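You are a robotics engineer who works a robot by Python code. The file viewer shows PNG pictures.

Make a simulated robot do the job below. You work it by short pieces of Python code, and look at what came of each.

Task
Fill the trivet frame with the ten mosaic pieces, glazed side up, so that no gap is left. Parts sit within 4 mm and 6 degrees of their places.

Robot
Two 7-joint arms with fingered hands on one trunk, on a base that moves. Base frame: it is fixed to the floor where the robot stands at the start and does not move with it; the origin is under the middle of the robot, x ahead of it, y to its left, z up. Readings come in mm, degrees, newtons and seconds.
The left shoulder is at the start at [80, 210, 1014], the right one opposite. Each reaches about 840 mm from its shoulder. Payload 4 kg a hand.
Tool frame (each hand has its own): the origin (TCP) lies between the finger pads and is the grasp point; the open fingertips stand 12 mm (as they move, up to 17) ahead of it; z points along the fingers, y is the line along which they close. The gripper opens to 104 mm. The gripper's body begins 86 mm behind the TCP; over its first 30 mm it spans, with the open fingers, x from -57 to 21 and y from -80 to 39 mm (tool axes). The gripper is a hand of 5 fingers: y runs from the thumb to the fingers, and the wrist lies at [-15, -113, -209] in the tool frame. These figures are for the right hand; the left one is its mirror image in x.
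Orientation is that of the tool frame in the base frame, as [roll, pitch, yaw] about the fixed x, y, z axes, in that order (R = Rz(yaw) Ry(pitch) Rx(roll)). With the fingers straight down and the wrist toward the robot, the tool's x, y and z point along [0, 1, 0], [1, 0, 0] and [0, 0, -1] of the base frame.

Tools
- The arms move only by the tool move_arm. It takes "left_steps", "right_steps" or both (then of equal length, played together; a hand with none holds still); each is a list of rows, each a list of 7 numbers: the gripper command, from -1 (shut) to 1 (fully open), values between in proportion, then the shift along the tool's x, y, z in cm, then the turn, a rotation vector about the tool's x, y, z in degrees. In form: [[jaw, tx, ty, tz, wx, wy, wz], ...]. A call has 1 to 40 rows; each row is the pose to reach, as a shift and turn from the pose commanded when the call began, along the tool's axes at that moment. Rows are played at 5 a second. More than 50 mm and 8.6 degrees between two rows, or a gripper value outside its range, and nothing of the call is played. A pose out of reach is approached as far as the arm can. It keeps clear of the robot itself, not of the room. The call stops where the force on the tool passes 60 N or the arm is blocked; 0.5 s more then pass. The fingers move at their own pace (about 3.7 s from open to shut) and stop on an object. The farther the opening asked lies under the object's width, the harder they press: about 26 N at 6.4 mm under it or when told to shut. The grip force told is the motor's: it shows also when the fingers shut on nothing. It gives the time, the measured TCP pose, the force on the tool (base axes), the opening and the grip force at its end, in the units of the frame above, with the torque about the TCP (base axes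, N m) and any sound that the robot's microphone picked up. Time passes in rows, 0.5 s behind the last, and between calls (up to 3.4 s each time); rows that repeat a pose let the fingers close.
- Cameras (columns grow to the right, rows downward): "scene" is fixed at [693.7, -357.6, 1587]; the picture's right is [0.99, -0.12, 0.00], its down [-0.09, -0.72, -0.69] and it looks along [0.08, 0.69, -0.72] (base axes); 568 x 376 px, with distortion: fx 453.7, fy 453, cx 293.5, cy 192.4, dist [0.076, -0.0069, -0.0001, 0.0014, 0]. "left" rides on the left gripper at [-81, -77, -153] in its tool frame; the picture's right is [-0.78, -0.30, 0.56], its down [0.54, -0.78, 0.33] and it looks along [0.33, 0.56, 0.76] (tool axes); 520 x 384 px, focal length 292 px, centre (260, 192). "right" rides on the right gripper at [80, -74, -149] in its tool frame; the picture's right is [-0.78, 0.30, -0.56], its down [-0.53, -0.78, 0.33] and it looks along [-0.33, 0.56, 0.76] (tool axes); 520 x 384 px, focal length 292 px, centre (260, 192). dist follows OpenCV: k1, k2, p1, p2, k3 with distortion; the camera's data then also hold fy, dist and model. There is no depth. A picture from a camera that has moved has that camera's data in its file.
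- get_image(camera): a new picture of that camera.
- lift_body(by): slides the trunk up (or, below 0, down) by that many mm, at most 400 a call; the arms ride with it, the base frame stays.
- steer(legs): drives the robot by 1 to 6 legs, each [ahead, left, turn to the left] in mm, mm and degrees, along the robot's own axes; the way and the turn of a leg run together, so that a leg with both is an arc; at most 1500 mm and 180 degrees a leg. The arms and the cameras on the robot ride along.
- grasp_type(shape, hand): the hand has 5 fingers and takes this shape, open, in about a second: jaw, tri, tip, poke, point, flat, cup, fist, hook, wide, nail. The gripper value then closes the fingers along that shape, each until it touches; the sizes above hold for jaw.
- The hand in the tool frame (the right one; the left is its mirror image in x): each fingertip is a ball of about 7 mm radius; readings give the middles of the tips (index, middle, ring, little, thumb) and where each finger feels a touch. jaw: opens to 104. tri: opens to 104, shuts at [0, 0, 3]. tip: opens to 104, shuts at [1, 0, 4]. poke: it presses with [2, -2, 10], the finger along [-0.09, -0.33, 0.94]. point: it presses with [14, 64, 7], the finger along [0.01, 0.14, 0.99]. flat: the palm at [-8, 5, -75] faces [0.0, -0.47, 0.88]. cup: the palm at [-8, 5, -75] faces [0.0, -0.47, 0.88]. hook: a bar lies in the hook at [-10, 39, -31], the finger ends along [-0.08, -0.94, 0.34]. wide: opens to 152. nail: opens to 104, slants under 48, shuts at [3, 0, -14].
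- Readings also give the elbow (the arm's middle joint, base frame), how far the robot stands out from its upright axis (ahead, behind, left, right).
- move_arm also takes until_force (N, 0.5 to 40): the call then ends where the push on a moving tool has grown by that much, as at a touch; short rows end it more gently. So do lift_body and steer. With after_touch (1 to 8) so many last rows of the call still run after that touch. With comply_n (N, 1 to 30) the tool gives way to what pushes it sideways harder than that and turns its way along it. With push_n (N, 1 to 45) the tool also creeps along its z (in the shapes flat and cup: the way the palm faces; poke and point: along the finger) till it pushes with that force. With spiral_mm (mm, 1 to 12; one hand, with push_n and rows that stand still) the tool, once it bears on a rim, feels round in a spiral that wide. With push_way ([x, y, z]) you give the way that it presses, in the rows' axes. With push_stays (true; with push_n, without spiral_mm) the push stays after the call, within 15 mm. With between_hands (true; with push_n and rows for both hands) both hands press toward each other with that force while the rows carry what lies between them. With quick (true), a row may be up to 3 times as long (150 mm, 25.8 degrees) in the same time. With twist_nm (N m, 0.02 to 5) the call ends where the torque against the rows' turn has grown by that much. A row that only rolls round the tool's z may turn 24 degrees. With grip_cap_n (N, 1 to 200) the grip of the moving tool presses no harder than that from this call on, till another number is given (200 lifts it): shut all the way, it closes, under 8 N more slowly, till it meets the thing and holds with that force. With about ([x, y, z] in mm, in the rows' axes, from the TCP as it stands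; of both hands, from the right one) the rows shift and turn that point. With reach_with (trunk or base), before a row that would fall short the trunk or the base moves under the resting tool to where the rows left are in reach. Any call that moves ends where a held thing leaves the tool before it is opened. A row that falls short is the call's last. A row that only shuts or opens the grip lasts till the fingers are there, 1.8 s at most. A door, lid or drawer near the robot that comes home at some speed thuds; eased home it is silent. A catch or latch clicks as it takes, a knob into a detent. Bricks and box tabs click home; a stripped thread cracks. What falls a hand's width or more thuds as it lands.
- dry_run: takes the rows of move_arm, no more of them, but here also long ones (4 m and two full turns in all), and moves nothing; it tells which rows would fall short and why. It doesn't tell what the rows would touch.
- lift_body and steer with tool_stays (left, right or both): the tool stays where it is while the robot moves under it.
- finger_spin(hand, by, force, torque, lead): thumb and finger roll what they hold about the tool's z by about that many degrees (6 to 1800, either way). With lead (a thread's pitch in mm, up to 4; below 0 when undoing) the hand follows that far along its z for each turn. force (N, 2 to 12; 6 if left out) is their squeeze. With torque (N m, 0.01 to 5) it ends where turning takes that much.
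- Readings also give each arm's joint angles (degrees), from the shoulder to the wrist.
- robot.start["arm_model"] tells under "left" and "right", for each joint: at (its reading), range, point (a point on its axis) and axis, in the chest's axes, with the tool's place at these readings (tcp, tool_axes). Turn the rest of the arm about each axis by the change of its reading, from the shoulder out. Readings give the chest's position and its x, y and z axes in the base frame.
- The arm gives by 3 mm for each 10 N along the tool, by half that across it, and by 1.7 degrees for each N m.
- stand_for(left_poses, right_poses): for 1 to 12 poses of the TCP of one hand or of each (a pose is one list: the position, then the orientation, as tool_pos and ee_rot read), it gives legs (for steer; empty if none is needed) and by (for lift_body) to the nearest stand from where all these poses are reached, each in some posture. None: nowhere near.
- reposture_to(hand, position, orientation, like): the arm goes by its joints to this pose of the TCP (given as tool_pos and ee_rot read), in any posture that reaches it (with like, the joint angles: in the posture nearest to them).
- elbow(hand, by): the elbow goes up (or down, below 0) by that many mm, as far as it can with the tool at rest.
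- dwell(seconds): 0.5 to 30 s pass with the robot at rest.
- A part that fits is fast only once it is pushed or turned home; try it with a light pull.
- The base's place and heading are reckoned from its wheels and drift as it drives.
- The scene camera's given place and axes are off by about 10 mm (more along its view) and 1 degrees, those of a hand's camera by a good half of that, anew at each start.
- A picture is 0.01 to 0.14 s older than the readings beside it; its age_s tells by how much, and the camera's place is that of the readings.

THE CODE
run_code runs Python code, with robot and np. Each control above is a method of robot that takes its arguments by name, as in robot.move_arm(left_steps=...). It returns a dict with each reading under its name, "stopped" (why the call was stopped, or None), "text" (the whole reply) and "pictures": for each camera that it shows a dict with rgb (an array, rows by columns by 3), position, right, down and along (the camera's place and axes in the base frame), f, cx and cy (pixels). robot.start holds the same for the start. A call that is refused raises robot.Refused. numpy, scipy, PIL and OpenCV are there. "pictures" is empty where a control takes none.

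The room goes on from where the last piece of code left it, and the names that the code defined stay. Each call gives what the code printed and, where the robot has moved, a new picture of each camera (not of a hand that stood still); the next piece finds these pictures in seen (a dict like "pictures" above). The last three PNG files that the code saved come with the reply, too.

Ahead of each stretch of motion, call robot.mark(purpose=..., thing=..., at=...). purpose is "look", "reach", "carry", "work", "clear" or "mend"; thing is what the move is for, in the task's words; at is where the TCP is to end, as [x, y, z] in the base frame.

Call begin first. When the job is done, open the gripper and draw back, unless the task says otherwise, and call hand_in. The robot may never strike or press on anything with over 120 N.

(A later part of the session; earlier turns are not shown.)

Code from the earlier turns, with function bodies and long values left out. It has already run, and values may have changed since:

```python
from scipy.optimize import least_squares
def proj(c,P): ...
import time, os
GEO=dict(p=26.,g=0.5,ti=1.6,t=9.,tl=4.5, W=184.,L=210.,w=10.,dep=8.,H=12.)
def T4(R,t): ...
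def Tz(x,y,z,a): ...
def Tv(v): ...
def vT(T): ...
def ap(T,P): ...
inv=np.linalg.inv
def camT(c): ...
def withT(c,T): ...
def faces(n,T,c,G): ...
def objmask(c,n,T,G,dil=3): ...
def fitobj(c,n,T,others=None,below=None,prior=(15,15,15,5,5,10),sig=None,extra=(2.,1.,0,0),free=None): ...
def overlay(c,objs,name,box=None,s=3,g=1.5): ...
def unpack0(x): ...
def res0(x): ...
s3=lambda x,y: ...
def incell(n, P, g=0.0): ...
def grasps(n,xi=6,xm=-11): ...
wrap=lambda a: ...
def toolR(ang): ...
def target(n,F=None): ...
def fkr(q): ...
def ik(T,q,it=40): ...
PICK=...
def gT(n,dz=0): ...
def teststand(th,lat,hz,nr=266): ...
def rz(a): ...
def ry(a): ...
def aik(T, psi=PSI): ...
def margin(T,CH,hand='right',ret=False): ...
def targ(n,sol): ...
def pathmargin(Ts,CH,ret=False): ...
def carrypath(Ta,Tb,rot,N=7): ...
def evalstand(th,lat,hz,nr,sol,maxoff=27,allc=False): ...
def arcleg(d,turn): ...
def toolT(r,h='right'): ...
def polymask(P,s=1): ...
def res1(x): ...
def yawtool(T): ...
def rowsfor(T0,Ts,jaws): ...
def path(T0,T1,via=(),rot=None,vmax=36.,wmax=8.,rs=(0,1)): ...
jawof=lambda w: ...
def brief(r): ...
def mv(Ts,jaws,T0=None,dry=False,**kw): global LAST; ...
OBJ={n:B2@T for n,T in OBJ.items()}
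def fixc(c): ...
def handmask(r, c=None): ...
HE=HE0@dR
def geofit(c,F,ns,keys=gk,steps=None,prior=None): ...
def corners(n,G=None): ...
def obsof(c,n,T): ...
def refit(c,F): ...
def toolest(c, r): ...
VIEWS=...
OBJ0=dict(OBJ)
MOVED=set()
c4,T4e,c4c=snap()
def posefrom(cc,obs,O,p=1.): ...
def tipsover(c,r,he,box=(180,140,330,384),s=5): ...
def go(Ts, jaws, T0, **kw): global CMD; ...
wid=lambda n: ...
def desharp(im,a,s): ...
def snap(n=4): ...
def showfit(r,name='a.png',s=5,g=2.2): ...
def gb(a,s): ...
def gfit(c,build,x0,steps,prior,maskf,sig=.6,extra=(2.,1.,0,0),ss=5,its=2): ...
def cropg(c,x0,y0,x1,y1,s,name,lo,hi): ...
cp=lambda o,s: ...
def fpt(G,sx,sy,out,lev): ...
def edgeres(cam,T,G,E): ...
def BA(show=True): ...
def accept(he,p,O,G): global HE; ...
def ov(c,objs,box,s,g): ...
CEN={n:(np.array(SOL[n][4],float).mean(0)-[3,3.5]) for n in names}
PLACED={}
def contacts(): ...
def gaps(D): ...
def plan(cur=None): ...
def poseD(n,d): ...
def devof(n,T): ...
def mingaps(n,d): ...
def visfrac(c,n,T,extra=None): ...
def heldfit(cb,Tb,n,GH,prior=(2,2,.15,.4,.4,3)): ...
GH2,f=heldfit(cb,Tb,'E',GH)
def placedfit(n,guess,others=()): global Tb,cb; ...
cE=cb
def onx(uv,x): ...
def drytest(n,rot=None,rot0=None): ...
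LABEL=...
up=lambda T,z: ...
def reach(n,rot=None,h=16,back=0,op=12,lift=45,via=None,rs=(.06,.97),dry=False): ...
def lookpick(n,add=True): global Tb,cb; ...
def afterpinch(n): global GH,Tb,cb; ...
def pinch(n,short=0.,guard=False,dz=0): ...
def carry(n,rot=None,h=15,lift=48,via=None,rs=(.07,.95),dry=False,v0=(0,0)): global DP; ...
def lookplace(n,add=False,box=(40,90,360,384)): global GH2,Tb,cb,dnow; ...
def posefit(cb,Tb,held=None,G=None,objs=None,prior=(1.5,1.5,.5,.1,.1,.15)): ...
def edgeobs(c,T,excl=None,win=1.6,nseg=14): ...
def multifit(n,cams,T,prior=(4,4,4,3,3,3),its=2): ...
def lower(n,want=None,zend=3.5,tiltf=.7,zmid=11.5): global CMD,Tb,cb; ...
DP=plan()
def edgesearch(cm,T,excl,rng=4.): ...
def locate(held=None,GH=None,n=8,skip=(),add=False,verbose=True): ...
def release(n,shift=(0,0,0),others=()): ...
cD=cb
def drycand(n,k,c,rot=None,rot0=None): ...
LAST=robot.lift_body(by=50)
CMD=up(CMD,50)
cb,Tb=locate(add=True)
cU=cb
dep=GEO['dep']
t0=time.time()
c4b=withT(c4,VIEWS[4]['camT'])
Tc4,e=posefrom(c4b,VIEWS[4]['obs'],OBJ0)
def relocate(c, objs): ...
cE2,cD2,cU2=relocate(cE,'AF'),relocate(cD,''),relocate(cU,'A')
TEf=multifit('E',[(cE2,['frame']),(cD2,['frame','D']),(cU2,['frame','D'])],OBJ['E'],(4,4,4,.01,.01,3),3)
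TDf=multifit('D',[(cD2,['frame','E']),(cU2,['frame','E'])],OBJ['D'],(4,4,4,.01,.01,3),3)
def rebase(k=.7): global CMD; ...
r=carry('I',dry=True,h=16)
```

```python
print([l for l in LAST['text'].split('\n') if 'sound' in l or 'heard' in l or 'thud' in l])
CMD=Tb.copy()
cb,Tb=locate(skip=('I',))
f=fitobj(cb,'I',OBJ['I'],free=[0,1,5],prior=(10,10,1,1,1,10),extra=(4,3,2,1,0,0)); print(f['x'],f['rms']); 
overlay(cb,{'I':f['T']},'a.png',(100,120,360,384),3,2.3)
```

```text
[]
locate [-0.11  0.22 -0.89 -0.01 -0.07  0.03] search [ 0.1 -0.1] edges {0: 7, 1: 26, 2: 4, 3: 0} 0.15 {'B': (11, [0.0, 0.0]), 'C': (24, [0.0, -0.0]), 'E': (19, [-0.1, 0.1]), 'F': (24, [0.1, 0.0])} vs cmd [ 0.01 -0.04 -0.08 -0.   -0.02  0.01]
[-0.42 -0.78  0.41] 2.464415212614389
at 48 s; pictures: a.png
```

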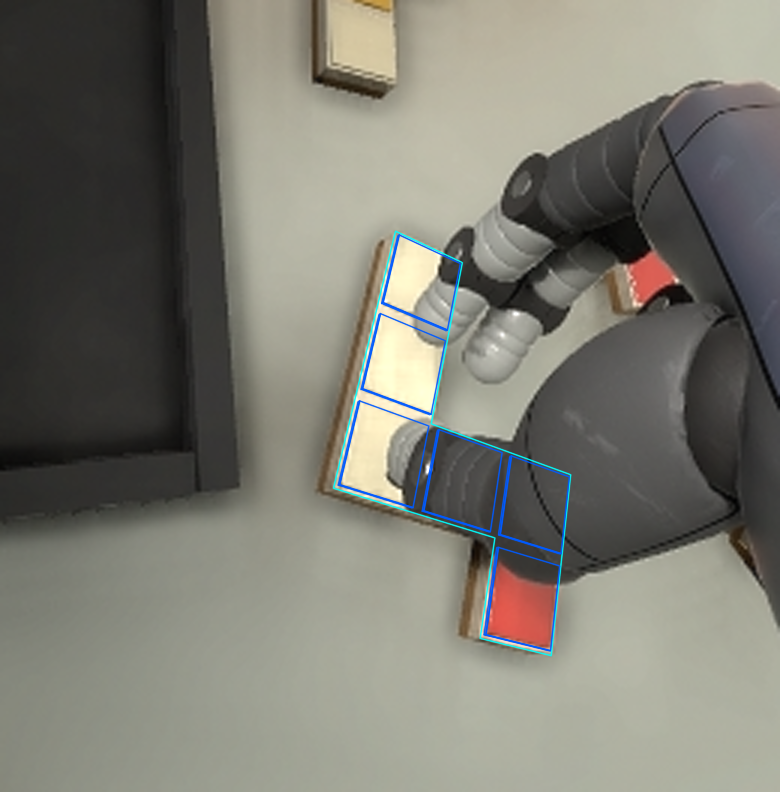

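```python
OBJ['I']=f['T']; GZ=2.8; PICK['I']=(1,(1.16,0),1); n='I'
Tp=OBJ[n]@gT(n,GZ); Th=up(Tp,13)
robot.mark(purpose='mend',thing=LABEL[n],at=Tp[:3,3].round().tolist())
go(path(CMD,Th,via=[Th[:3,3]+[0,0,15]],vmax=18,wmax=4),jawof(wid(n)+12),CMD); lookpick(n,add=False)
def pinch(n,dz=0,cap=12):
    Tp=OBJ[n]@gT(n,GZ+dz)@T4(np.eye(3),[0,1.,0]); jo=jawof(LAST['right_width']); jc=jawof(wid(n)-8)
    e=vT(inv(Tb)@Tp); e[3:]*=np.abs(e[3:])>.5; Tp=Tb@Tv(e)
    Ts=path(Tb,Tp,via=[np.r_[Tp[:2,3],Tb[2,3]-1]],vmax=8,wmax=2)
    go(Ts+[Tp,Tp],[jo]*(len(Ts)+1)+[jc],Tb,grip_cap_n=cap)
    afterpinch(n)
rebase(.5); pinch('I')
```

```text
stopped None | pos [1025.3, 212.7, 846.4] [179.9, 0.1, -151.8] F [-0.2, -0.3, 0.3] [0.01, -0.01, -0.01] w 34.5 grip 0.1
 tips [[7.4, 25.5, 4.2], [-8.0, 24.3, 3.6], [-25.0, -7.5, -55.6], [-35.5, -8.2, -61.9], [-0.2, -25.9, 3.5]] 
 q [26.9, 33.5, 14.0, 72.0, 30.5, -103.4, -83.7] elbow [834.0, 1.0, 961.2] chest [495.8, -80.5, 1223.0] {"right joints allow a turn about the tool's z of": [260.0, -120.0]}
 err [ 0.11 -0.93  0.19 -0.15 -0.08 -0.06]
locate [-0.02 -0.05 -0.67 -0.02  0.01 -0.04] search [-0.3 -0.5] edges {0: 10, 1: 25, 2: 0, 3: 0} 0.2 {'B': (4, [0.1, 0.1]), 'C': (24, [-0.1, -0.0]), 'F': (24, [0.1, -0.0])} vs cmd [-0.68 -0.65 -0.27 -0.14 -0.03 -0.11]
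I seen off by [-0.07 -0.02  0.14] 1.92
to go [ 0.74  0.64 13.27  0.14  0.03 -0.03]
stopped None | pos [1024.1, 212.7, 834.4] [179.9, 0.1, -151.9] F [0.0, -0.3, -0.2] [0.01, 0.02, -0.01] w 19.4 grip 11.9
 tips [[8.1, 16.1, 3.9], [-8.9, 17.5, 4.2], [-23.6, -7.4, -59.0], [-36.0, -7.9, -65.8], [0.4, -17.8, 3.2]] 
 q [26.6, 32.2, 13.9, 71.1, 30.5, -101.4, -84.6] elbow [826.7, -1.2, 959.5] chest [495.8, -80.4, 1223.0] {'left_mean force': [0.25, 0.12, -0.26], 'right_mean force': [0.06, 0.13, 0.16], 'right_touch': [[9.3, 12.0, 4.5], [-8.7, 12.1, 3.9], None, None, [0.2, -12.8, 2.8]], "right joints allow a turn about the tool's z of": [250.0, -110.0]}
 err [ 1.12 -1.36 -0.82 -0.02 -0.05  0.15]
locate [ 0.54  0.69  0.49  0.04 -0.04 -0.03] search [-0.1  0.1] edges {0: 10, 1: 24, 2: 0, 3: 0} 0.18 {'C': (24, [-0.0, -0.1]), 'F': (24, [0.1, 0.1])} vs cmd [ 1.21  0.23  0.08 -0.06 -0.08  0.  ]
I shifted by [-0.11  0.76  0.31] 2.1
free [-0.22 -0.41  0.96 -0.38 -0.29 -0.04] in hand [ 1.48  0.74 -2.59 -0.13 -0.1   0.4 ]
at 52 s; pictures: scene, right, a.png
```

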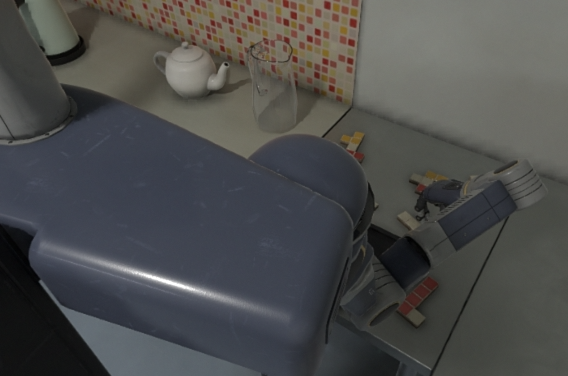

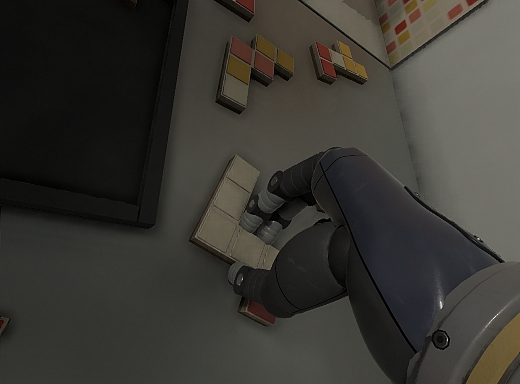

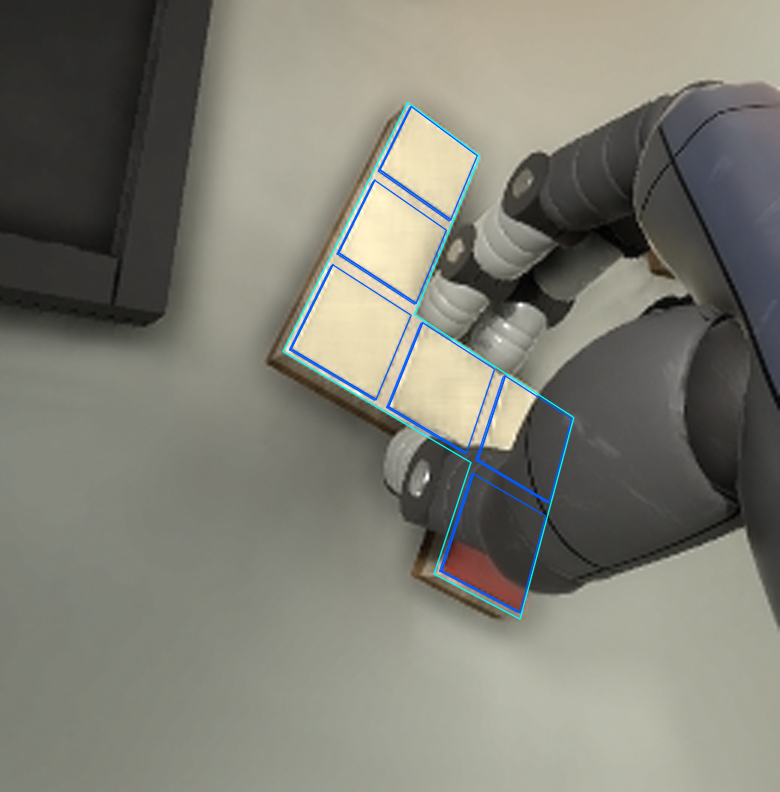

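```python
r=carry('I',h=16)
if not r['stopped']: lookplace('I',add=True)
```

```text
stopped None | pos [769.5, 144.1, 860.1] [-179.9, 0.3, 139.7] F [0.3, -0.6, -1.9] [-0.02, 0.01, 0.01] w 19.7 grip 11.9
 tips [[8.1, 16.1, 3.9], [-8.9, 17.5, 4.2], [-24.5, -3.7, -66.1], [-37.3, -6.1, -70.2], [0.4, -17.8, 3.2]] 
 q [-5.7, -23.9, -17.6, 131.1, -28.5, -77.6, 34.3] elbow [678.5, -229.5, 957.6] chest [495.3, -82.0, 1224.1] {'right_touch': [[7.7, 12.4, 4.3], [-8.9, 12.0, 3.4], None, None, [0.0, -12.4, 3.8]], "right joints allow a turn about the tool's z of": [40.0, -100.0]}
 err [-1.17 -0.58 -1.7   0.23 -0.15  0.21]
locate [ 0.27 -0.89  0.17  0.   -0.01 -0.07] search [ 0.1 -0.3] edges {0: 6, 1: 13, 2: 0, 3: 9} 0.26 {'A': (20, [0.2, -0.0]), 'B': (14, [0.0, 0.1]), 'D': (23, [0.1, 0.0]), 'E': (18, [-0.2, 0.0]), 'F': (24, [-0.1, -0.0]), 'G': (20, [0.0, -0.1]), 'H': (24, [-0.1, -0.2])} vs cmd [-0.77 -1.31 -0.86  0.22 -0.18  0.12]
held: change [-0.15 -0.04  0.15 -0.63 -2.1   0.11] rms 1.81 in hand [ 1.26  0.75 -2.1  -0.76  2.01  0.52]
   free [-1.47 -1.43 16.95 -2.28  0.85  0.2 ]
held: change [-0.14 -0.13  0.1  -0.39 -1.42  0.23] rms 1.85 in hand [ 1.31  0.83 -2.26 -0.51  1.33  0.64]
   dev [-1.55 -1.44 16.9  -1.6   0.61  0.33] want [-0.11 -0.77  0.21] {'D+y': 1.9, 'E+x': 2.6, 'rim-x': 0.3, 'D-x': -0.3} tcp z 859.3
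at 55 s; pictures: scene, right, a.png
```

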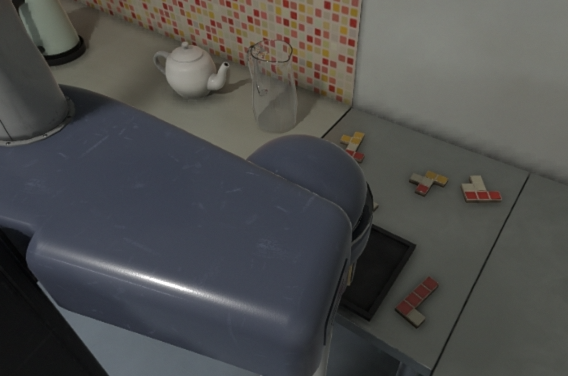

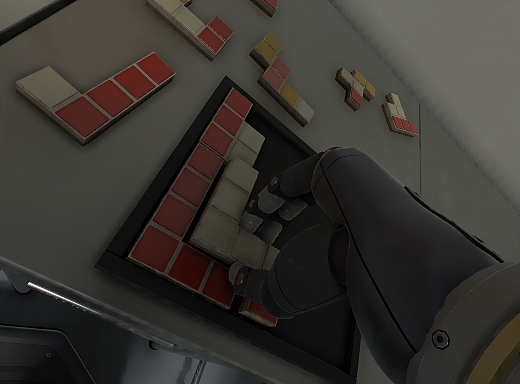

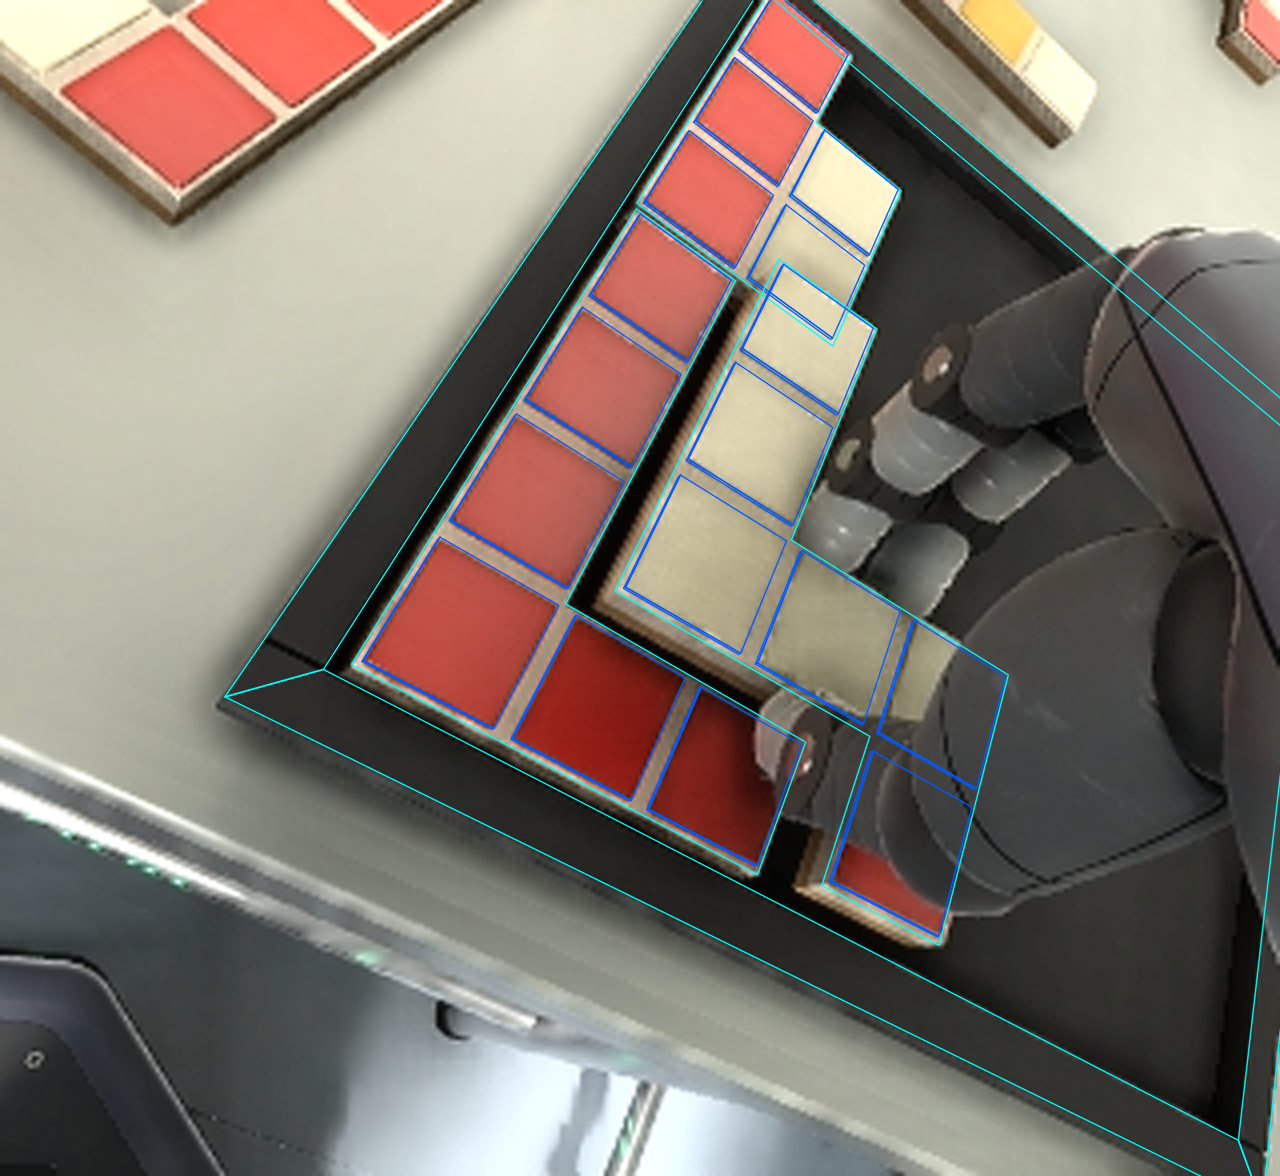

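```python
def refitplaced(cb,held=None,G=None,minv=12,k=.6):
    cm=dict(cb)
    if held: cm['hand']=cb['hand']|objmask(cb,held,Tb@G,GEO,3)
    for m in list(PLACED):
        if m==held or visfrac(cm,m,OBJ[m])<minv: continue
        f=fitobj(cm,m,OBJ[m],others={k_:OBJ[k_] for k_ in ['frame']+list(PLACED)},free=[0,1,5],extra=(1,0,0)); d=devof(m,f['T'])[[0,1,5]]
        print('  ',m,'was',PLACED[m],'seen',d); PLACED[m]=PLACED[m]*(1-k)+k*d; OBJ[m]=poseD(m,PLACED[m])
def lower(n,ztcp,want=None,tiltf=0.,yawdead=.3):
    global cb,Tb,CMD
    want=np.array(DP[n] if want is None else want,float)
    d=devof(n,Tb@GH2); c=OBJ['frame']@Tz(*(CEN[n]*GEO['p']),GEO['t']-GEO['dep'],0)
    tl=np.radians(d[3:5]*(1-tiltf)); want[:2]+=np.array([tl[1],-tl[0]])*GEO['t']/2
    if abs(want[2]-d[5])<yawdead: want[2]=d[5]
    at=lambda z,s=1.:c@Tv(np.r_[d[:2]+(want[:2]-d[:2])*s,z,d[3:5]*(1-tiltf*s),d[5]+(want[2]-d[5])*s])@inv(Tv(d))@inv(c)@Tb
    ze=ztcp-at(0)[2,3]; zm=max(min(13.5,d[2]),ze)
    Ts=[at((d[2]*2+zm)/3,.7),at((d[2]+zm*2)/3),at(zm)]+[at(z) for z in np.linspace(zm,ze,int(np.ceil((zm-ze)/1.3))+1)[1:]]
    r=go(Ts,jawof(wid(n)-8),Tb,until_force=2.5)
    lookplace(n)
    if r['stopped']: CMD[2,3]=Tb[2,3]
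refitplaced(cb,'I',GH2); DP=plan(); print(DP['I']); GH=GH2
lower('I',852.0)
```

```text
E was [-0.3   0.1   0.15] seen [-0.26  0.08 -0.08]
   D was [-0.22 -0.62  0.14] seen [-0.35 -0.64  0.17]
[-0.15 -0.78  0.21]
stopped stopped in row 6 (right hand): the force on the tool changed by as much as was asked; the commanded pose now lies on the row's line, as far along as the tool got | pos [768.3, 145.5, 853.1] [-179.8, 0.3, 139.8] F [0.0, -0.5, 0.7] [0.0, 0.04, -0.03] w 18.6 grip 10.1
 tips [[9.1, 16.7, 3.4], [-8.9, 17.5, 4.2], [-24.5, -3.7, -66.1], [-37.3, -6.1, -70.2], [0.4, -17.8, 3.2]] 
 q [-5.5, -23.8, -17.3, 129.9, -28.2, -76.4, 34.5] elbow [678.2, -228.3, 958.0] chest [495.2, -82.1, 1224.1] {'right_touch': [[9.5, 10.8, 3.9], [-8.7, 11.4, 4.1], None, None, [0.8, -13.7, 3.6]], "right joints allow a turn about the tool's z of": [40.0, -100.0], 'stopped in row 6 (right hand)': "the force on the tool changed by as much as was asked; the commanded pose now lies on the row's line, as far along as the tool got"}
 err [ 0.62 -0.43 -1.1   0.11  0.03 -0.01]
locate [ 0.11 -0.26 -0.29 -0.    0.02 -0.  ] search [ 0.1 -0.1] edges {0: 4, 1: 13, 2: 0, 3: 10} 0.29 {'A': (20, [0.2, -0.0]), 'B': (13, [0.0, -0.0]), 'D': (22, [-0.0, 0.1]), 'E': (18, [-0.1, -0.1]), 'F': (24, [-0.1, -0.1]), 'G': (20, [-0.1, -0.1]), 'H': (24, [-0.0, -0.0])} vs cmd [-0.64 -0.83 -1.93  0.29 -0.15  0.08]
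held: change [-0.06 -0.13 -0.89 -0.31  0.38  0.35] rms 1.86 in hand [ 1.32  0.9  -3.16 -0.83  0.94  0.98]
   free [ 0.26 -0.44  9.84 -1.18  0.99  0.7 ]
held: change [-0.21 -0.42  0.06 -0.71  0.09  0.37] rms 1.78 in hand [ 1.15  1.17 -2.13 -1.23  1.24  1.  ]
   dev [-0.02 -0.27 10.78 -1.48  1.39  0.72] want [-0.15 -0.78  0.21] {'D+y': 0.4, 'E+x': 1.1, 'rim-x': 2.0, 'D-x': 1.1} tcp z 853.1
at 57 s; pictures: scene, right, a.png
```

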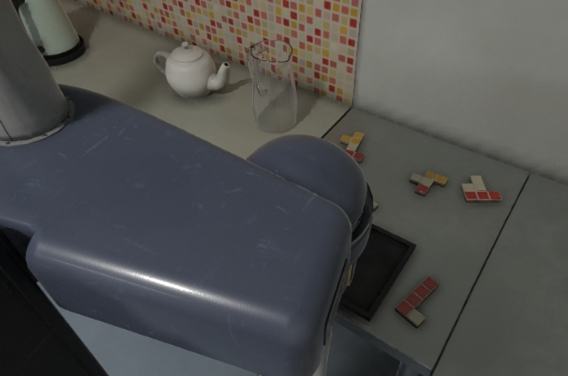

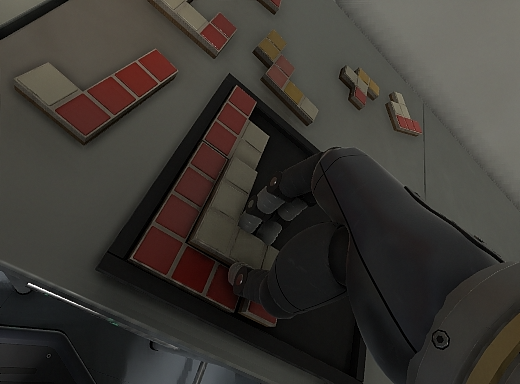

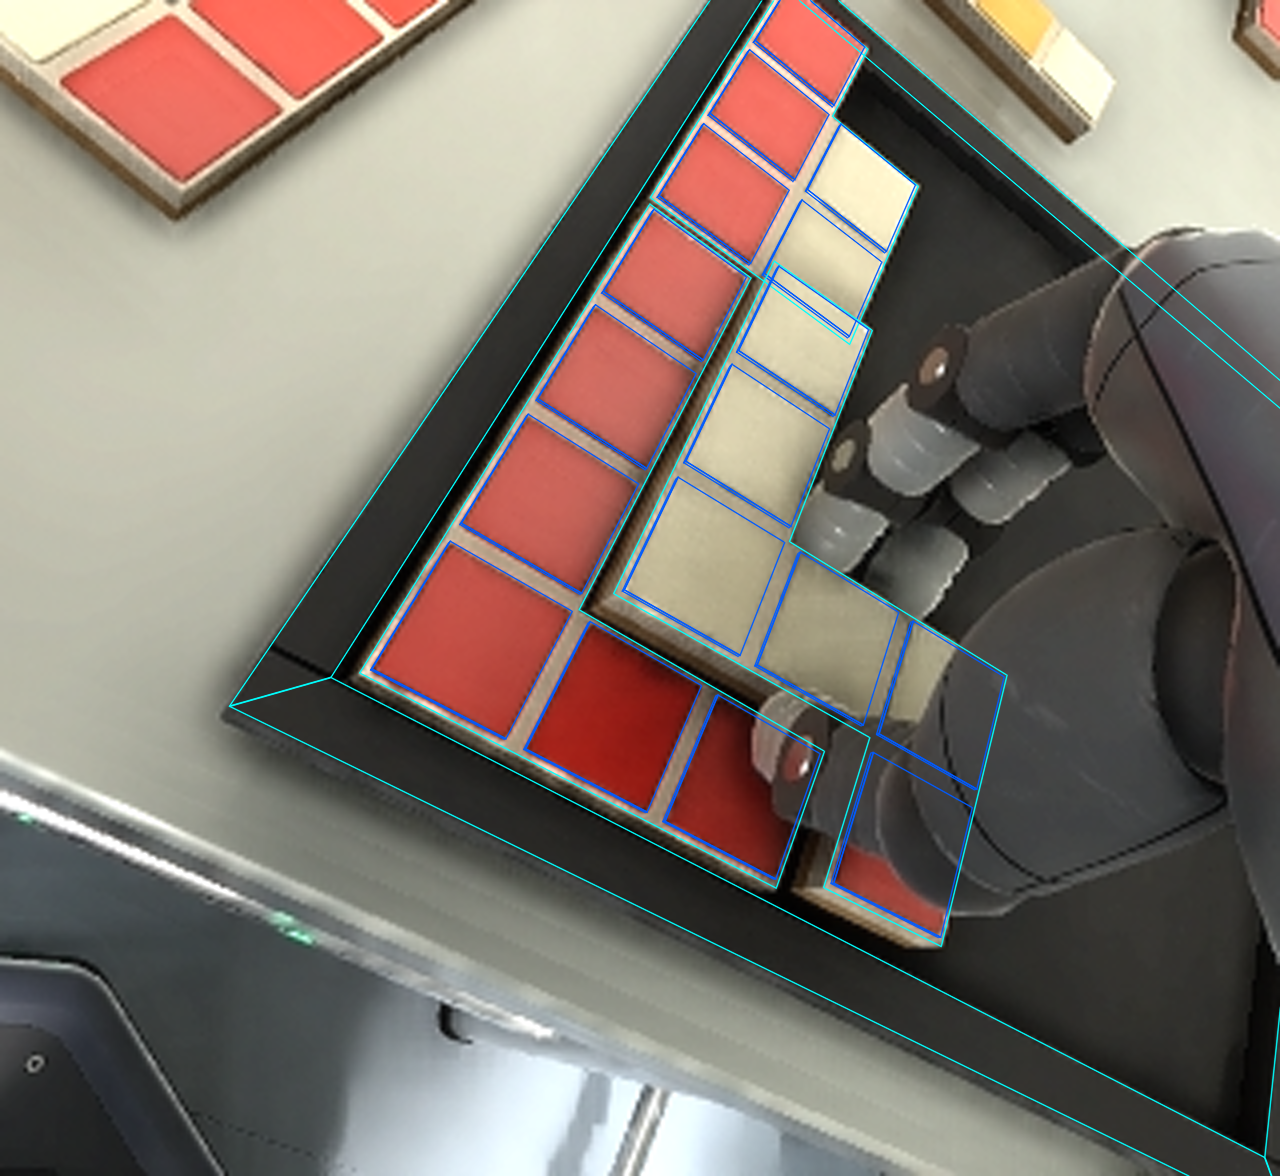

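```python
release('I',(-.1,-.4,.2),others=('D',))
```

```text
stopped None | pos [767.8, 145.8, 853.6] [-179.9, 0.3, 139.7] F [-0.4, -0.2, -0.3] [-0.02, 0.02, -0.01] w 18.6 grip 10.6
 tips [[9.1, 16.7, 3.4], [-8.9, 17.5, 4.2], [-24.5, -3.7, -66.1], [-37.3, -6.1, -70.2], [0.8, -17.8, 2.2]] 
 q [-5.6, -23.8, -17.5, 130.0, -28.4, -76.6, 34.6] elbow [680.3, -229.9, 956.1] chest [495.3, -81.9, 1224.1] {'right_touch': [[8.2, 11.2, 4.0], [-9.2, 10.9, 3.8], None, None, [1.2, -12.9, 3.2]], "right joints allow a turn about the tool's z of": [40.0, -100.0]}
 err [ 1.44 -0.93 -0.32 -0.06 -0.    0.12]
stopped None | pos [769.0, 147.8, 854.8] [-179.9, 0.3, 139.7] F [0.2, 0.2, 0.1] [0.02, 0.03, 0.0] w 29.8 grip 0.0
 tips [[9.5, 23.4, 4.0], [-9.2, 22.1, 4.4], [-25.1, -6.7, -58.4], [-36.9, -9.1, -63.1], [0.1, -24.3, 2.6]] 
 q [-5.6, -23.8, -17.5, 130.0, -28.4, -76.6, 34.6] elbow [680.3, -229.9, 956.1] chest [495.3, -82.0, 1224.1] {'left_mean force': [0.04, -0.24, 0.18], 'right_mean force': [-0.04, -0.04, -0.08], "right joints allow a turn about the tool's z of": [40.0, -100.0]}
 err [ 1.81  1.37 -1.53 -0.06 -0.    0.12]
locate [-0.79 -0.98  0.39  0.03  0.04 -0.08] search [ 0.1 -0.1] edges {0: 5, 1: 13, 2: 0, 3: 8} 0.24 {'A': (20, [0.2, -0.1]), 'B': (13, [0.1, 0.1]), 'D': (13, [0.3, 0.1]), 'E': (20, [-0.2, -0.1]), 'F': (24, [-0.1, -0.1]), 'G': (20, [-0.1, -0.2]), 'H': (24, [-0.1, -0.1])} vs cmd [ 0.29 -0.85 -0.54  0.22 -0.15  0.1 ]
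I free fit [ 0.64 -1.31 -2.42 -0.06 -0.89  0.42] 2.09 | flat fit [-0.54 -0.49  0.14] 1.85 {'D+y': 1.1, 'E+x': 1.5, 'rim-x': 1.3, 'D-x': 0.9}
D free fit [-0.33 -0.53 -0.14 -0.34 -0.11  0.46] 1.86 | flat fit [-0.39 -0.49  0.47] 1.8 {'I-y': 1.0, 'I+x': 0.7, 'rim-x': 1.2, 'rim+y': 1.9, 'E+x': 1.4}
at 59 s; pictures: scene, right, a.png
```

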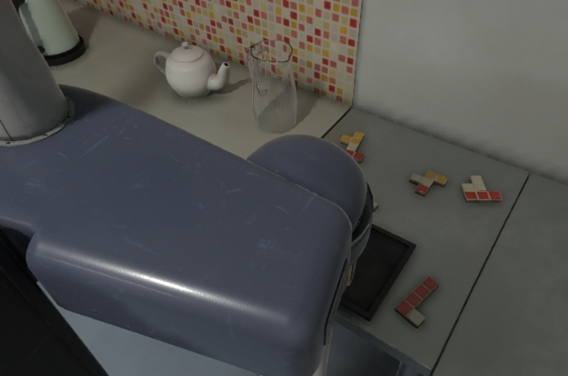

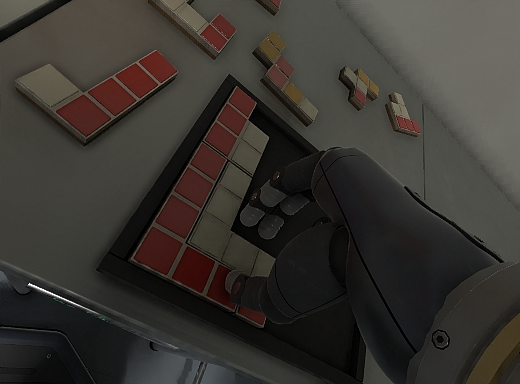

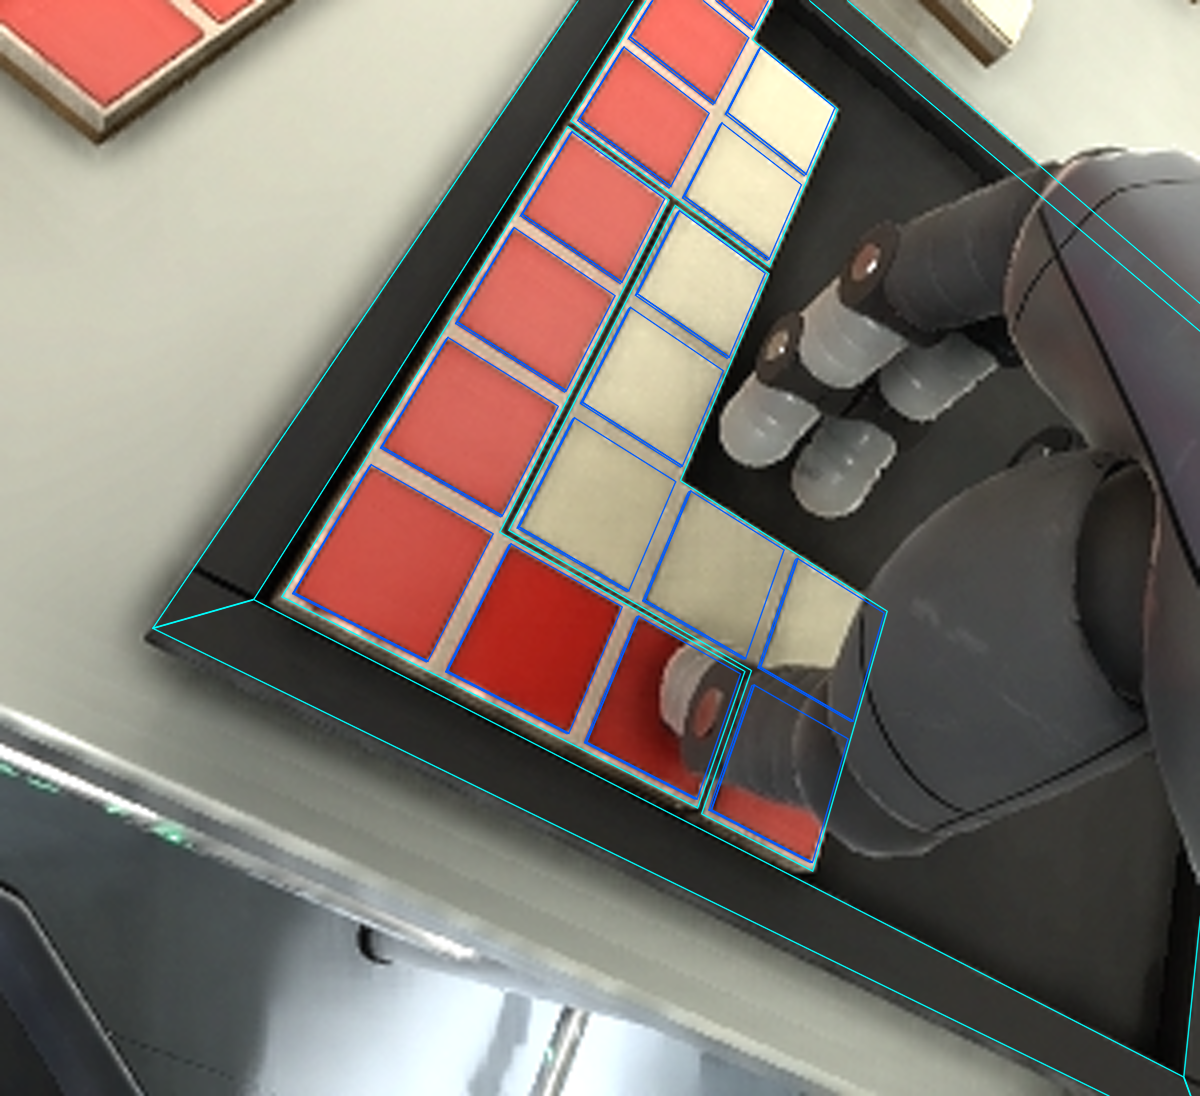

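```python
PLACED['D']=np.array([-.35,-.56,.28]); OBJ['D']=poseD('D',PLACED['D']); rebase(.5)
PICK['A']=(1,(1.25,0),1); GZ=3.0
drycand('A',1,(1.25,0))
```

```text
A 1 (1.25, 0) phi 82 0 rows 8 16 : every row is in reach
at 59 s; pictures: scene
```

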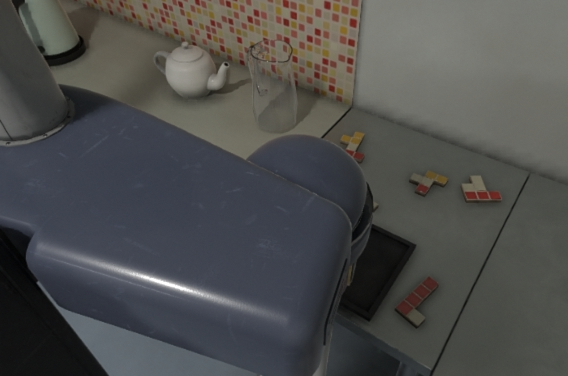

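```python
def take(n,**kw):
    r=reach(n,**kw)
    if r['stopped']: return
    T0=OBJ[n].copy(); lookpick(n); e=vT(inv(Tb)@OBJ[n]@gT(n,GZ))
    if np.abs(vT(inv(T0)@OBJ[n])).max()>1.5 or np.abs(e[:2]).max()>5 or np.abs(e[3:]).max()>2: print('CHECK'); return
    rebase(.5); pinch(n)
take('A')
```

```text
stopped None | pos [706.5, 274.6, 848.4] [-179.7, 0.1, -138.4] F [-0.4, -0.3, 0.4] [-0.02, 0.01, -0.02] w 33.8 grip 0.1
 tips [[9.3, 26.0, 3.5], [-8.8, 24.9, 3.6], [-25.1, -6.8, -55.8], [-35.9, -9.3, -62.1], [0.4, -26.0, 3.0]] 
 q [-3.3, 10.7, -8.1, 102.1, 30.6, -89.1, -48.4] elbow [735.0, -62.3, 925.1] chest [494.2, -80.8, 1222.0] {"right joints allow a turn about the tool's z of": [120.0, -170.0]}
 err [ 1.03 -0.09  1.12  0.24 -0.1   0.01]
locate [ 0.31 -0.47  0.33 -0.03  0.02 -0.03] search [ 0.3 -0.1] edges {0: 0, 1: 1, 2: 22, 3: 1} 0.19 {'A': (12, [0.0, -0.1]), 'B': (5, [-0.0, 0.0]), 'D': (10, [-0.0, 0.3]), 'E': (6, [-0.3, 0.0])} vs cmd [ 0.59 -0.06  0.92  0.19 -0.1  -0.02]
A seen off by [-0.01 -0.13 -0.15] 1.53
to go [-0.54 -0.01 15.08 -0.19  0.1   0.16]
stopped None | pos [705.1, 276.6, 834.8] [-179.7, 0.1, -138.4] F [-0.6, 0.6, -0.4] [0.02, 0.02, 0.0] w 18.6 grip 12.3
 tips [[9.5, 16.1, 4.1], [-8.8, 16.6, 4.2], [-24.9, -7.9, -60.6], [-36.5, -6.5, -66.2], [-0.1, -17.9, 2.3]] 
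 q [-3.4, 9.8, -8.2, 100.2, 30.4, -86.6, -49.6] elbow [735.2, -65.3, 921.9] chest [494.3, -80.6, 1222.0] {'left_mean force': [0.04, 0.04, -0.12], 'right_mean force': [0.13, -0.12, -0.03], 'right_touch': [[8.8, 11.1, 4.0], [-9.4, 11.4, 4.3], None, None, [0.0, -13.5, 3.5]], "right joints allow a turn about the tool's z of": [130.0, -170.0]}
 err [ 0.72  1.47 -1.28  0.05  0.    0.03]
locate [-0.1  -1.19 -0.12  0.   -0.   -0.03] search [ 0.1 -0.1] edges {0: 0, 1: 1, 2: 22, 3: 1} 0.21 {'D': (8, [-0.0, -0.0])} vs cmd [ 0.09  0.86 -0.67  0.12 -0.1   0.08]
A shifted by [0.28 0.65 0.6 ] 1.68
free [-0.32 -0.3   0.96  1.19 -0.    0.12] in hand [ 0.12  1.25 -4.13  0.21 -0.14  0.53]
at 64 s; pictures: scene, right, a.png
```

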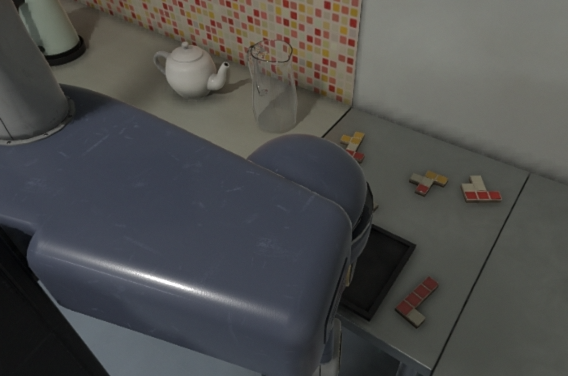

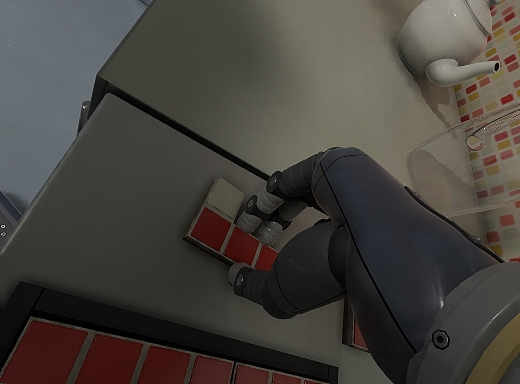

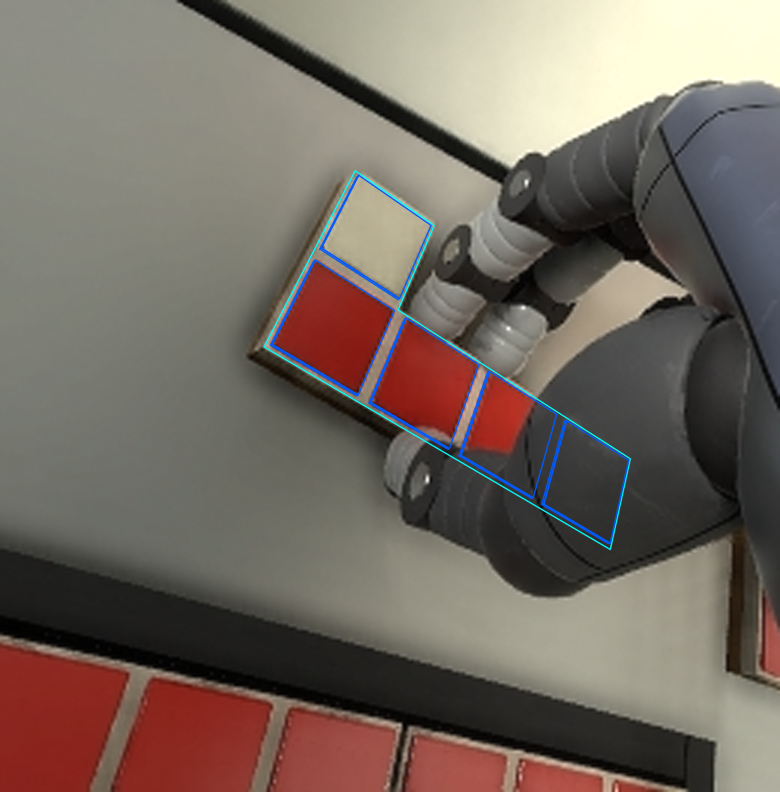

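```python
def liftcheck(n,z=8):
    global DP
    DP=plan(); MOVED.add(n); robot.mark(purpose='carry',thing=LABEL[n],at=up(poseD(n,DP[n])@inv(GH),8)[:3,3].round().tolist())
    r=go([up(CMD,z*.3),up(CMD,z)],jawof(wid(n)-8),CMD.copy())
    if r['stopped']: return
    c,T,cc=snap(); f=fitobj(cc,n,T@GH,prior=(3,3,3,4,4,4),extra=(1,0,0)); print('in hand',vT(inv(gT(n))@inv(HE@f['Tc'])))
liftcheck('A')
```

```text
stopped None | pos [704.9, 276.9, 842.2] [-179.7, 0.2, -138.4] F [0.1, -0.9, -1.0] [0.02, -0.02, 0.02] w 19.1 grip 12.4
 tips [[9.5, 16.1, 4.1], [-8.8, 16.6, 4.2], [-25.0, -5.1, -64.9], [-36.6, -4.9, -70.4], [-0.1, -17.9, 2.3]] 
 q [-3.5, 10.3, -8.2, 101.3, 30.4, -87.8, -48.8] elbow [732.9, -65.7, 924.6] chest [494.3, -80.5, 1222.0] {'right_touch': [[9.3, 11.0, 3.8], [-9.2, 11.2, 3.9], None, None, [0.0, -13.0, 4.3]], "right joints allow a turn about the tool's z of": [240.0, -170.0]}
 err [ 0.96  1.77 -0.22  0.15 -0.15  0.02]
in hand [-0.16  1.67 -3.27  1.25  0.56  0.55]
at 65 s; pictures: scene, right
```

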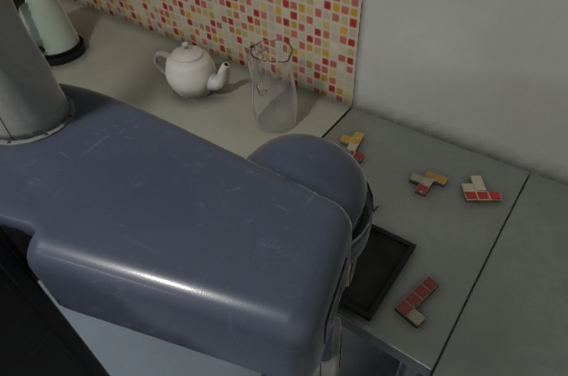

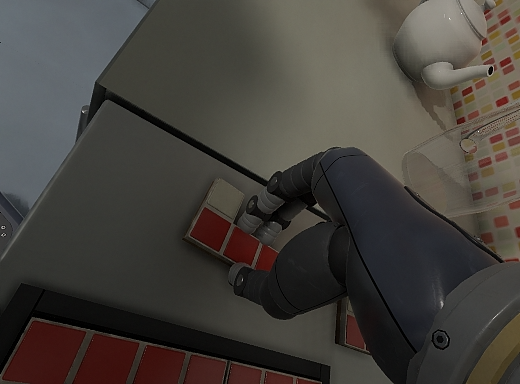

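```python
GH=inv(gT('A')@Tv([-.1,1.55,-3.5,.8,.3,.55]))
r=carry('A',h=16,lift=42,dry=True)
if r['text'].startswith('every'):
    r=carry('A',h=16,lift=42)
    if not r['stopped']: lookplace('A',add=True); refitplaced(cb,'A',GH2); DP=plan(); print(DP['A'])
```

```text
14 every row is in reach
right fingertips at the last pose, as now bent (base frame): [[817.0, 93.0, 855.0], [831.0, 82.0, 855.0], [831.0, 56.0, 924.0], [840.0, 48.0, 929.0], [802.0, 61.0, 856.0]]
stopped None | pos [813.1, 75.6, 859.0] [-179.2, -0.3, 139.8] F [-0.2, -0.1, -0.7] [-0.03, 0.0, -0.01] w 19.1 grip 12.3
 tips [[9.5, 16.1, 4.1], [-8.8, 16.6, 4.2], [-25.0, -5.1, -64.9], [-36.6, -4.9, -70.4], [-0.1, -17.9, 2.3]] 
 q [9.4, -40.9, -4.6, 138.6, -9.1, -62.0, 10.7] elbow [599.2, -271.1, 1008.3] chest [493.8, -82.8, 1221.9] {'right_touch': [[9.1, 11.4, 3.8], [-9.0, 11.2, 3.5], None, None, [0.0, -13.1, 4.0]], "right joints allow a turn about the tool's z of": [20.0, -160.0]}
 err [ 0.93 -0.05  0.4  -0.01  0.06 -0.19]
locate [-0.44 -0.69  0.1  -0.03  0.02 -0.05] search [ 0.5 -0.3] edges {0: 3, 1: 21, 2: 12, 3: 12} 0.15 {'D': (24, [0.2, 0.1]), 'E': (20, [-0.2, -0.1]), 'F': (14, [-0.0, -0.0]), 'G': (20, [0.0, 0.1]), 'H': (24, [-0.1, 0.1]), 'I': (24, [-0.1, 0.2])} vs cmd [ 0.42 -0.56  0.79 -0.05 -0.01 -0.22]
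held: change [-0.03 -0.23  0.5   0.74 -0.01 -0.02] rms 1.25 in hand [-0.13  1.82 -3.04  1.54  0.31  0.53]
   free [-1.64 -0.45 15.73 -0.01 -0.79  0.27]
held: change [ 0.08 -0.04  0.11  0.76 -0.23 -0.13] rms 1.26 in hand [-0.04  1.64 -3.43  1.56  0.52  0.42]
   dev [-1.45 -0.56 15.33 -0.23 -0.81  0.15] want [-0.84 -0.91  0.07] {'I+y': 1.2, 'rim-x': 0.2, 'rim-y': 1.3} tcp z 858.6
   E was [-0.27  0.09  0.01] seen [-0.34  0.04  0.09]
   D was [-0.35 -0.56  0.28] seen [-0.37 -0.46  0.52]
   I was [-0.54 -0.49  0.14] seen [-0.39 -0.52  0.28]
[-0.84 -0.94  0.08]
at 68 s; pictures: scene, right, a.png
```

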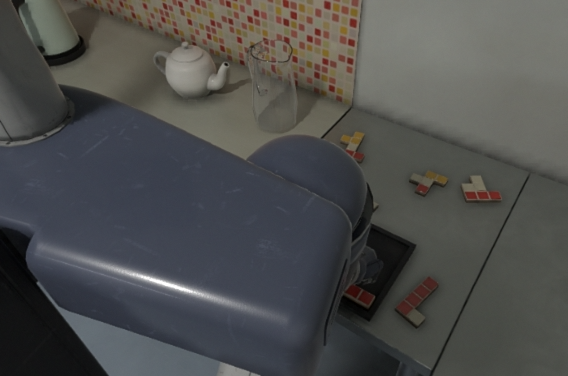

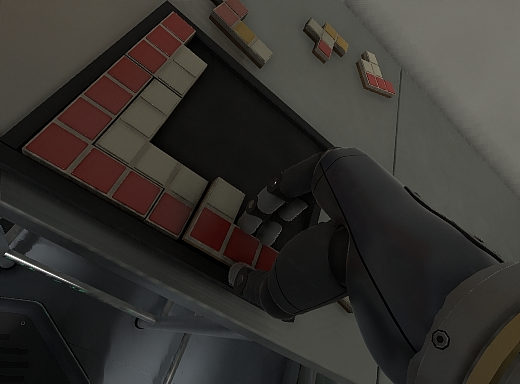

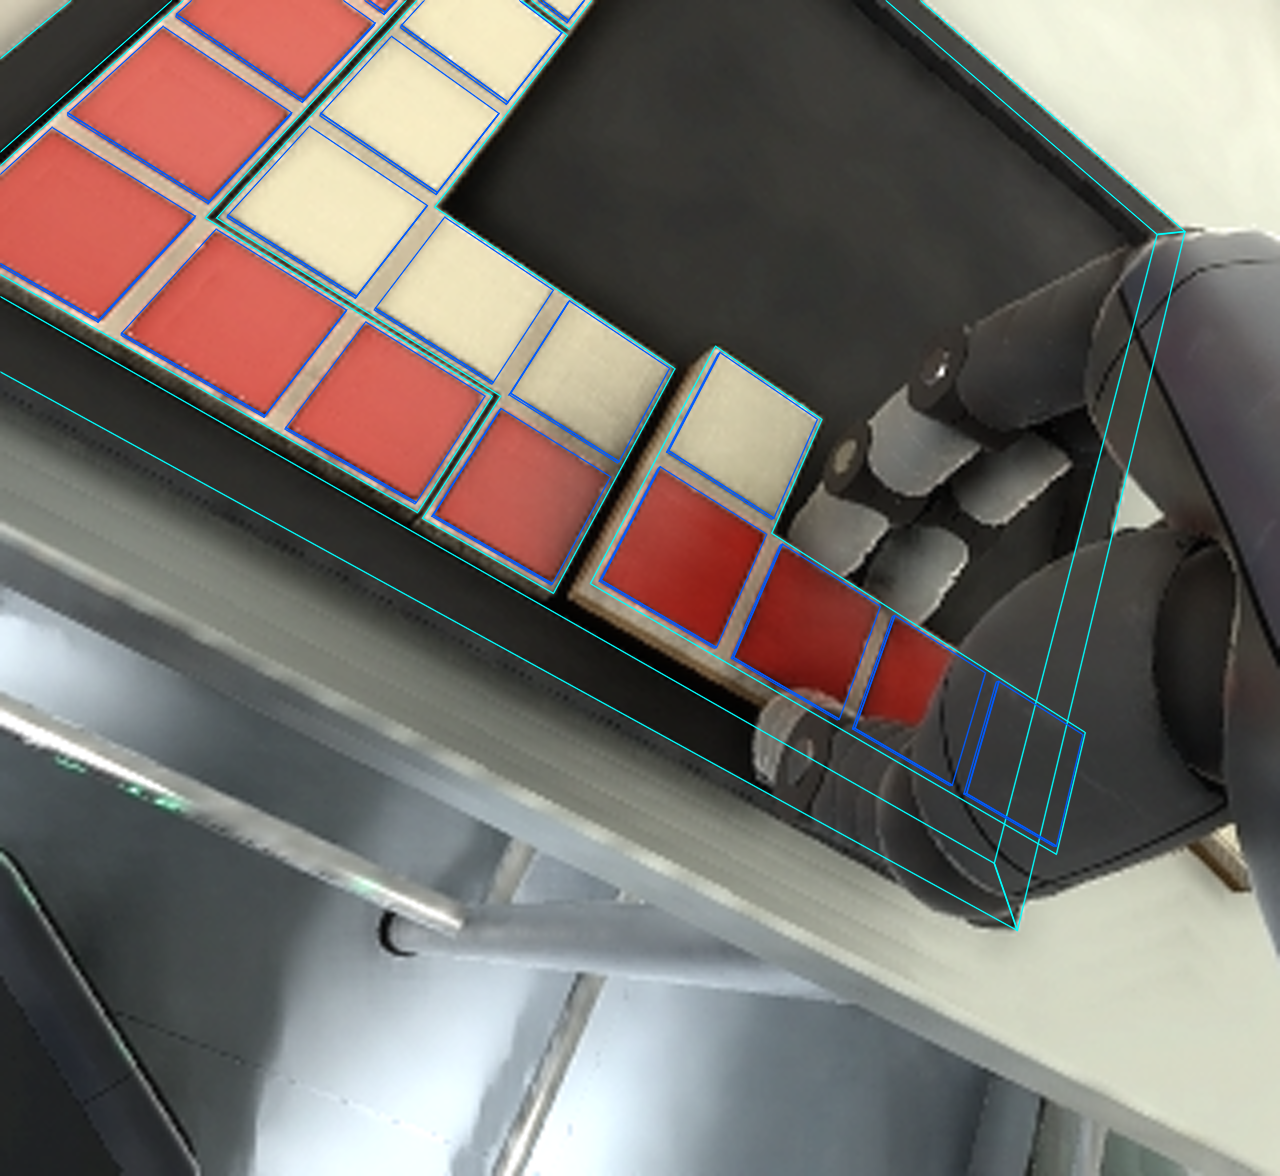

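```python
GH=GH2; lower('A',849.0,want=[-.6,-.9,.08])
```

```text
stopped None | pos [814.7, 76.2, 849.6] [-179.2, -0.2, 139.9] F [-0.9, -0.1, -0.7] [0.01, -0.01, 0.0] w 19.1 grip 11.7
 tips [[9.5, 16.1, 4.1], [-8.8, 16.6, 4.2], [-25.0, -5.1, -64.9], [-36.6, -4.9, -70.4], [-0.1, -17.9, 2.3]] 
 q [9.4, -41.1, -4.2, 136.8, -8.8, -60.0, 10.7] elbow [602.0, -273.6, 1011.5] chest [493.7, -82.8, 1221.9] {'right_touch': [[9.1, 11.0, 4.2], [-8.7, 11.0, 3.7], None, None, [-0.6, -12.9, 4.3]], "right joints allow a turn about the tool's z of": [20.0, -160.0]}
 err [ 0.    1.22 -0.62  0.04 -0.04 -0.07]
locate [-0.28 -0.06  0.09  0.07  0.01 -0.06] search [ 0.3 -0.3] edges {0: 0, 1: 19, 2: 11, 3: 8} 0.16 {'D': (24, [0.0, -0.0]), 'E': (20, [-0.2, -0.0]), 'F': (12, [-0.0, -0.1]), 'G': (20, [0.1, 0.1]), 'H': (24, [0.0, 0.0]), 'I': (23, [0.1, 0.3])} vs cmd [ 0.22 -0.37  0.2   0.04 -0.04 -0.3 ]
held: change [ 0.01  0.17 -0.07  0.32 -0.18  0.2 ] rms 1.29 in hand [-0.03  1.49 -3.52  1.88  0.71  0.62]
   free [-0.33 -1.1   6.23 -0.44 -1.04  0.44]
held: change [-0.01  0.12  0.12  0.26 -0.3   0.16] rms 1.26 in hand [-0.06  1.53 -3.32  1.82  0.82  0.58]
   dev [-0.37 -1.07  6.41 -0.56 -0.98  0.4 ] want [-0.84 -0.94  0.08] {'I+y': 1.6, 'rim-x': 1.1, 'rim-y': 0.7} tcp z 849.6
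at 71 s; pictures: scene, right, a.png
```

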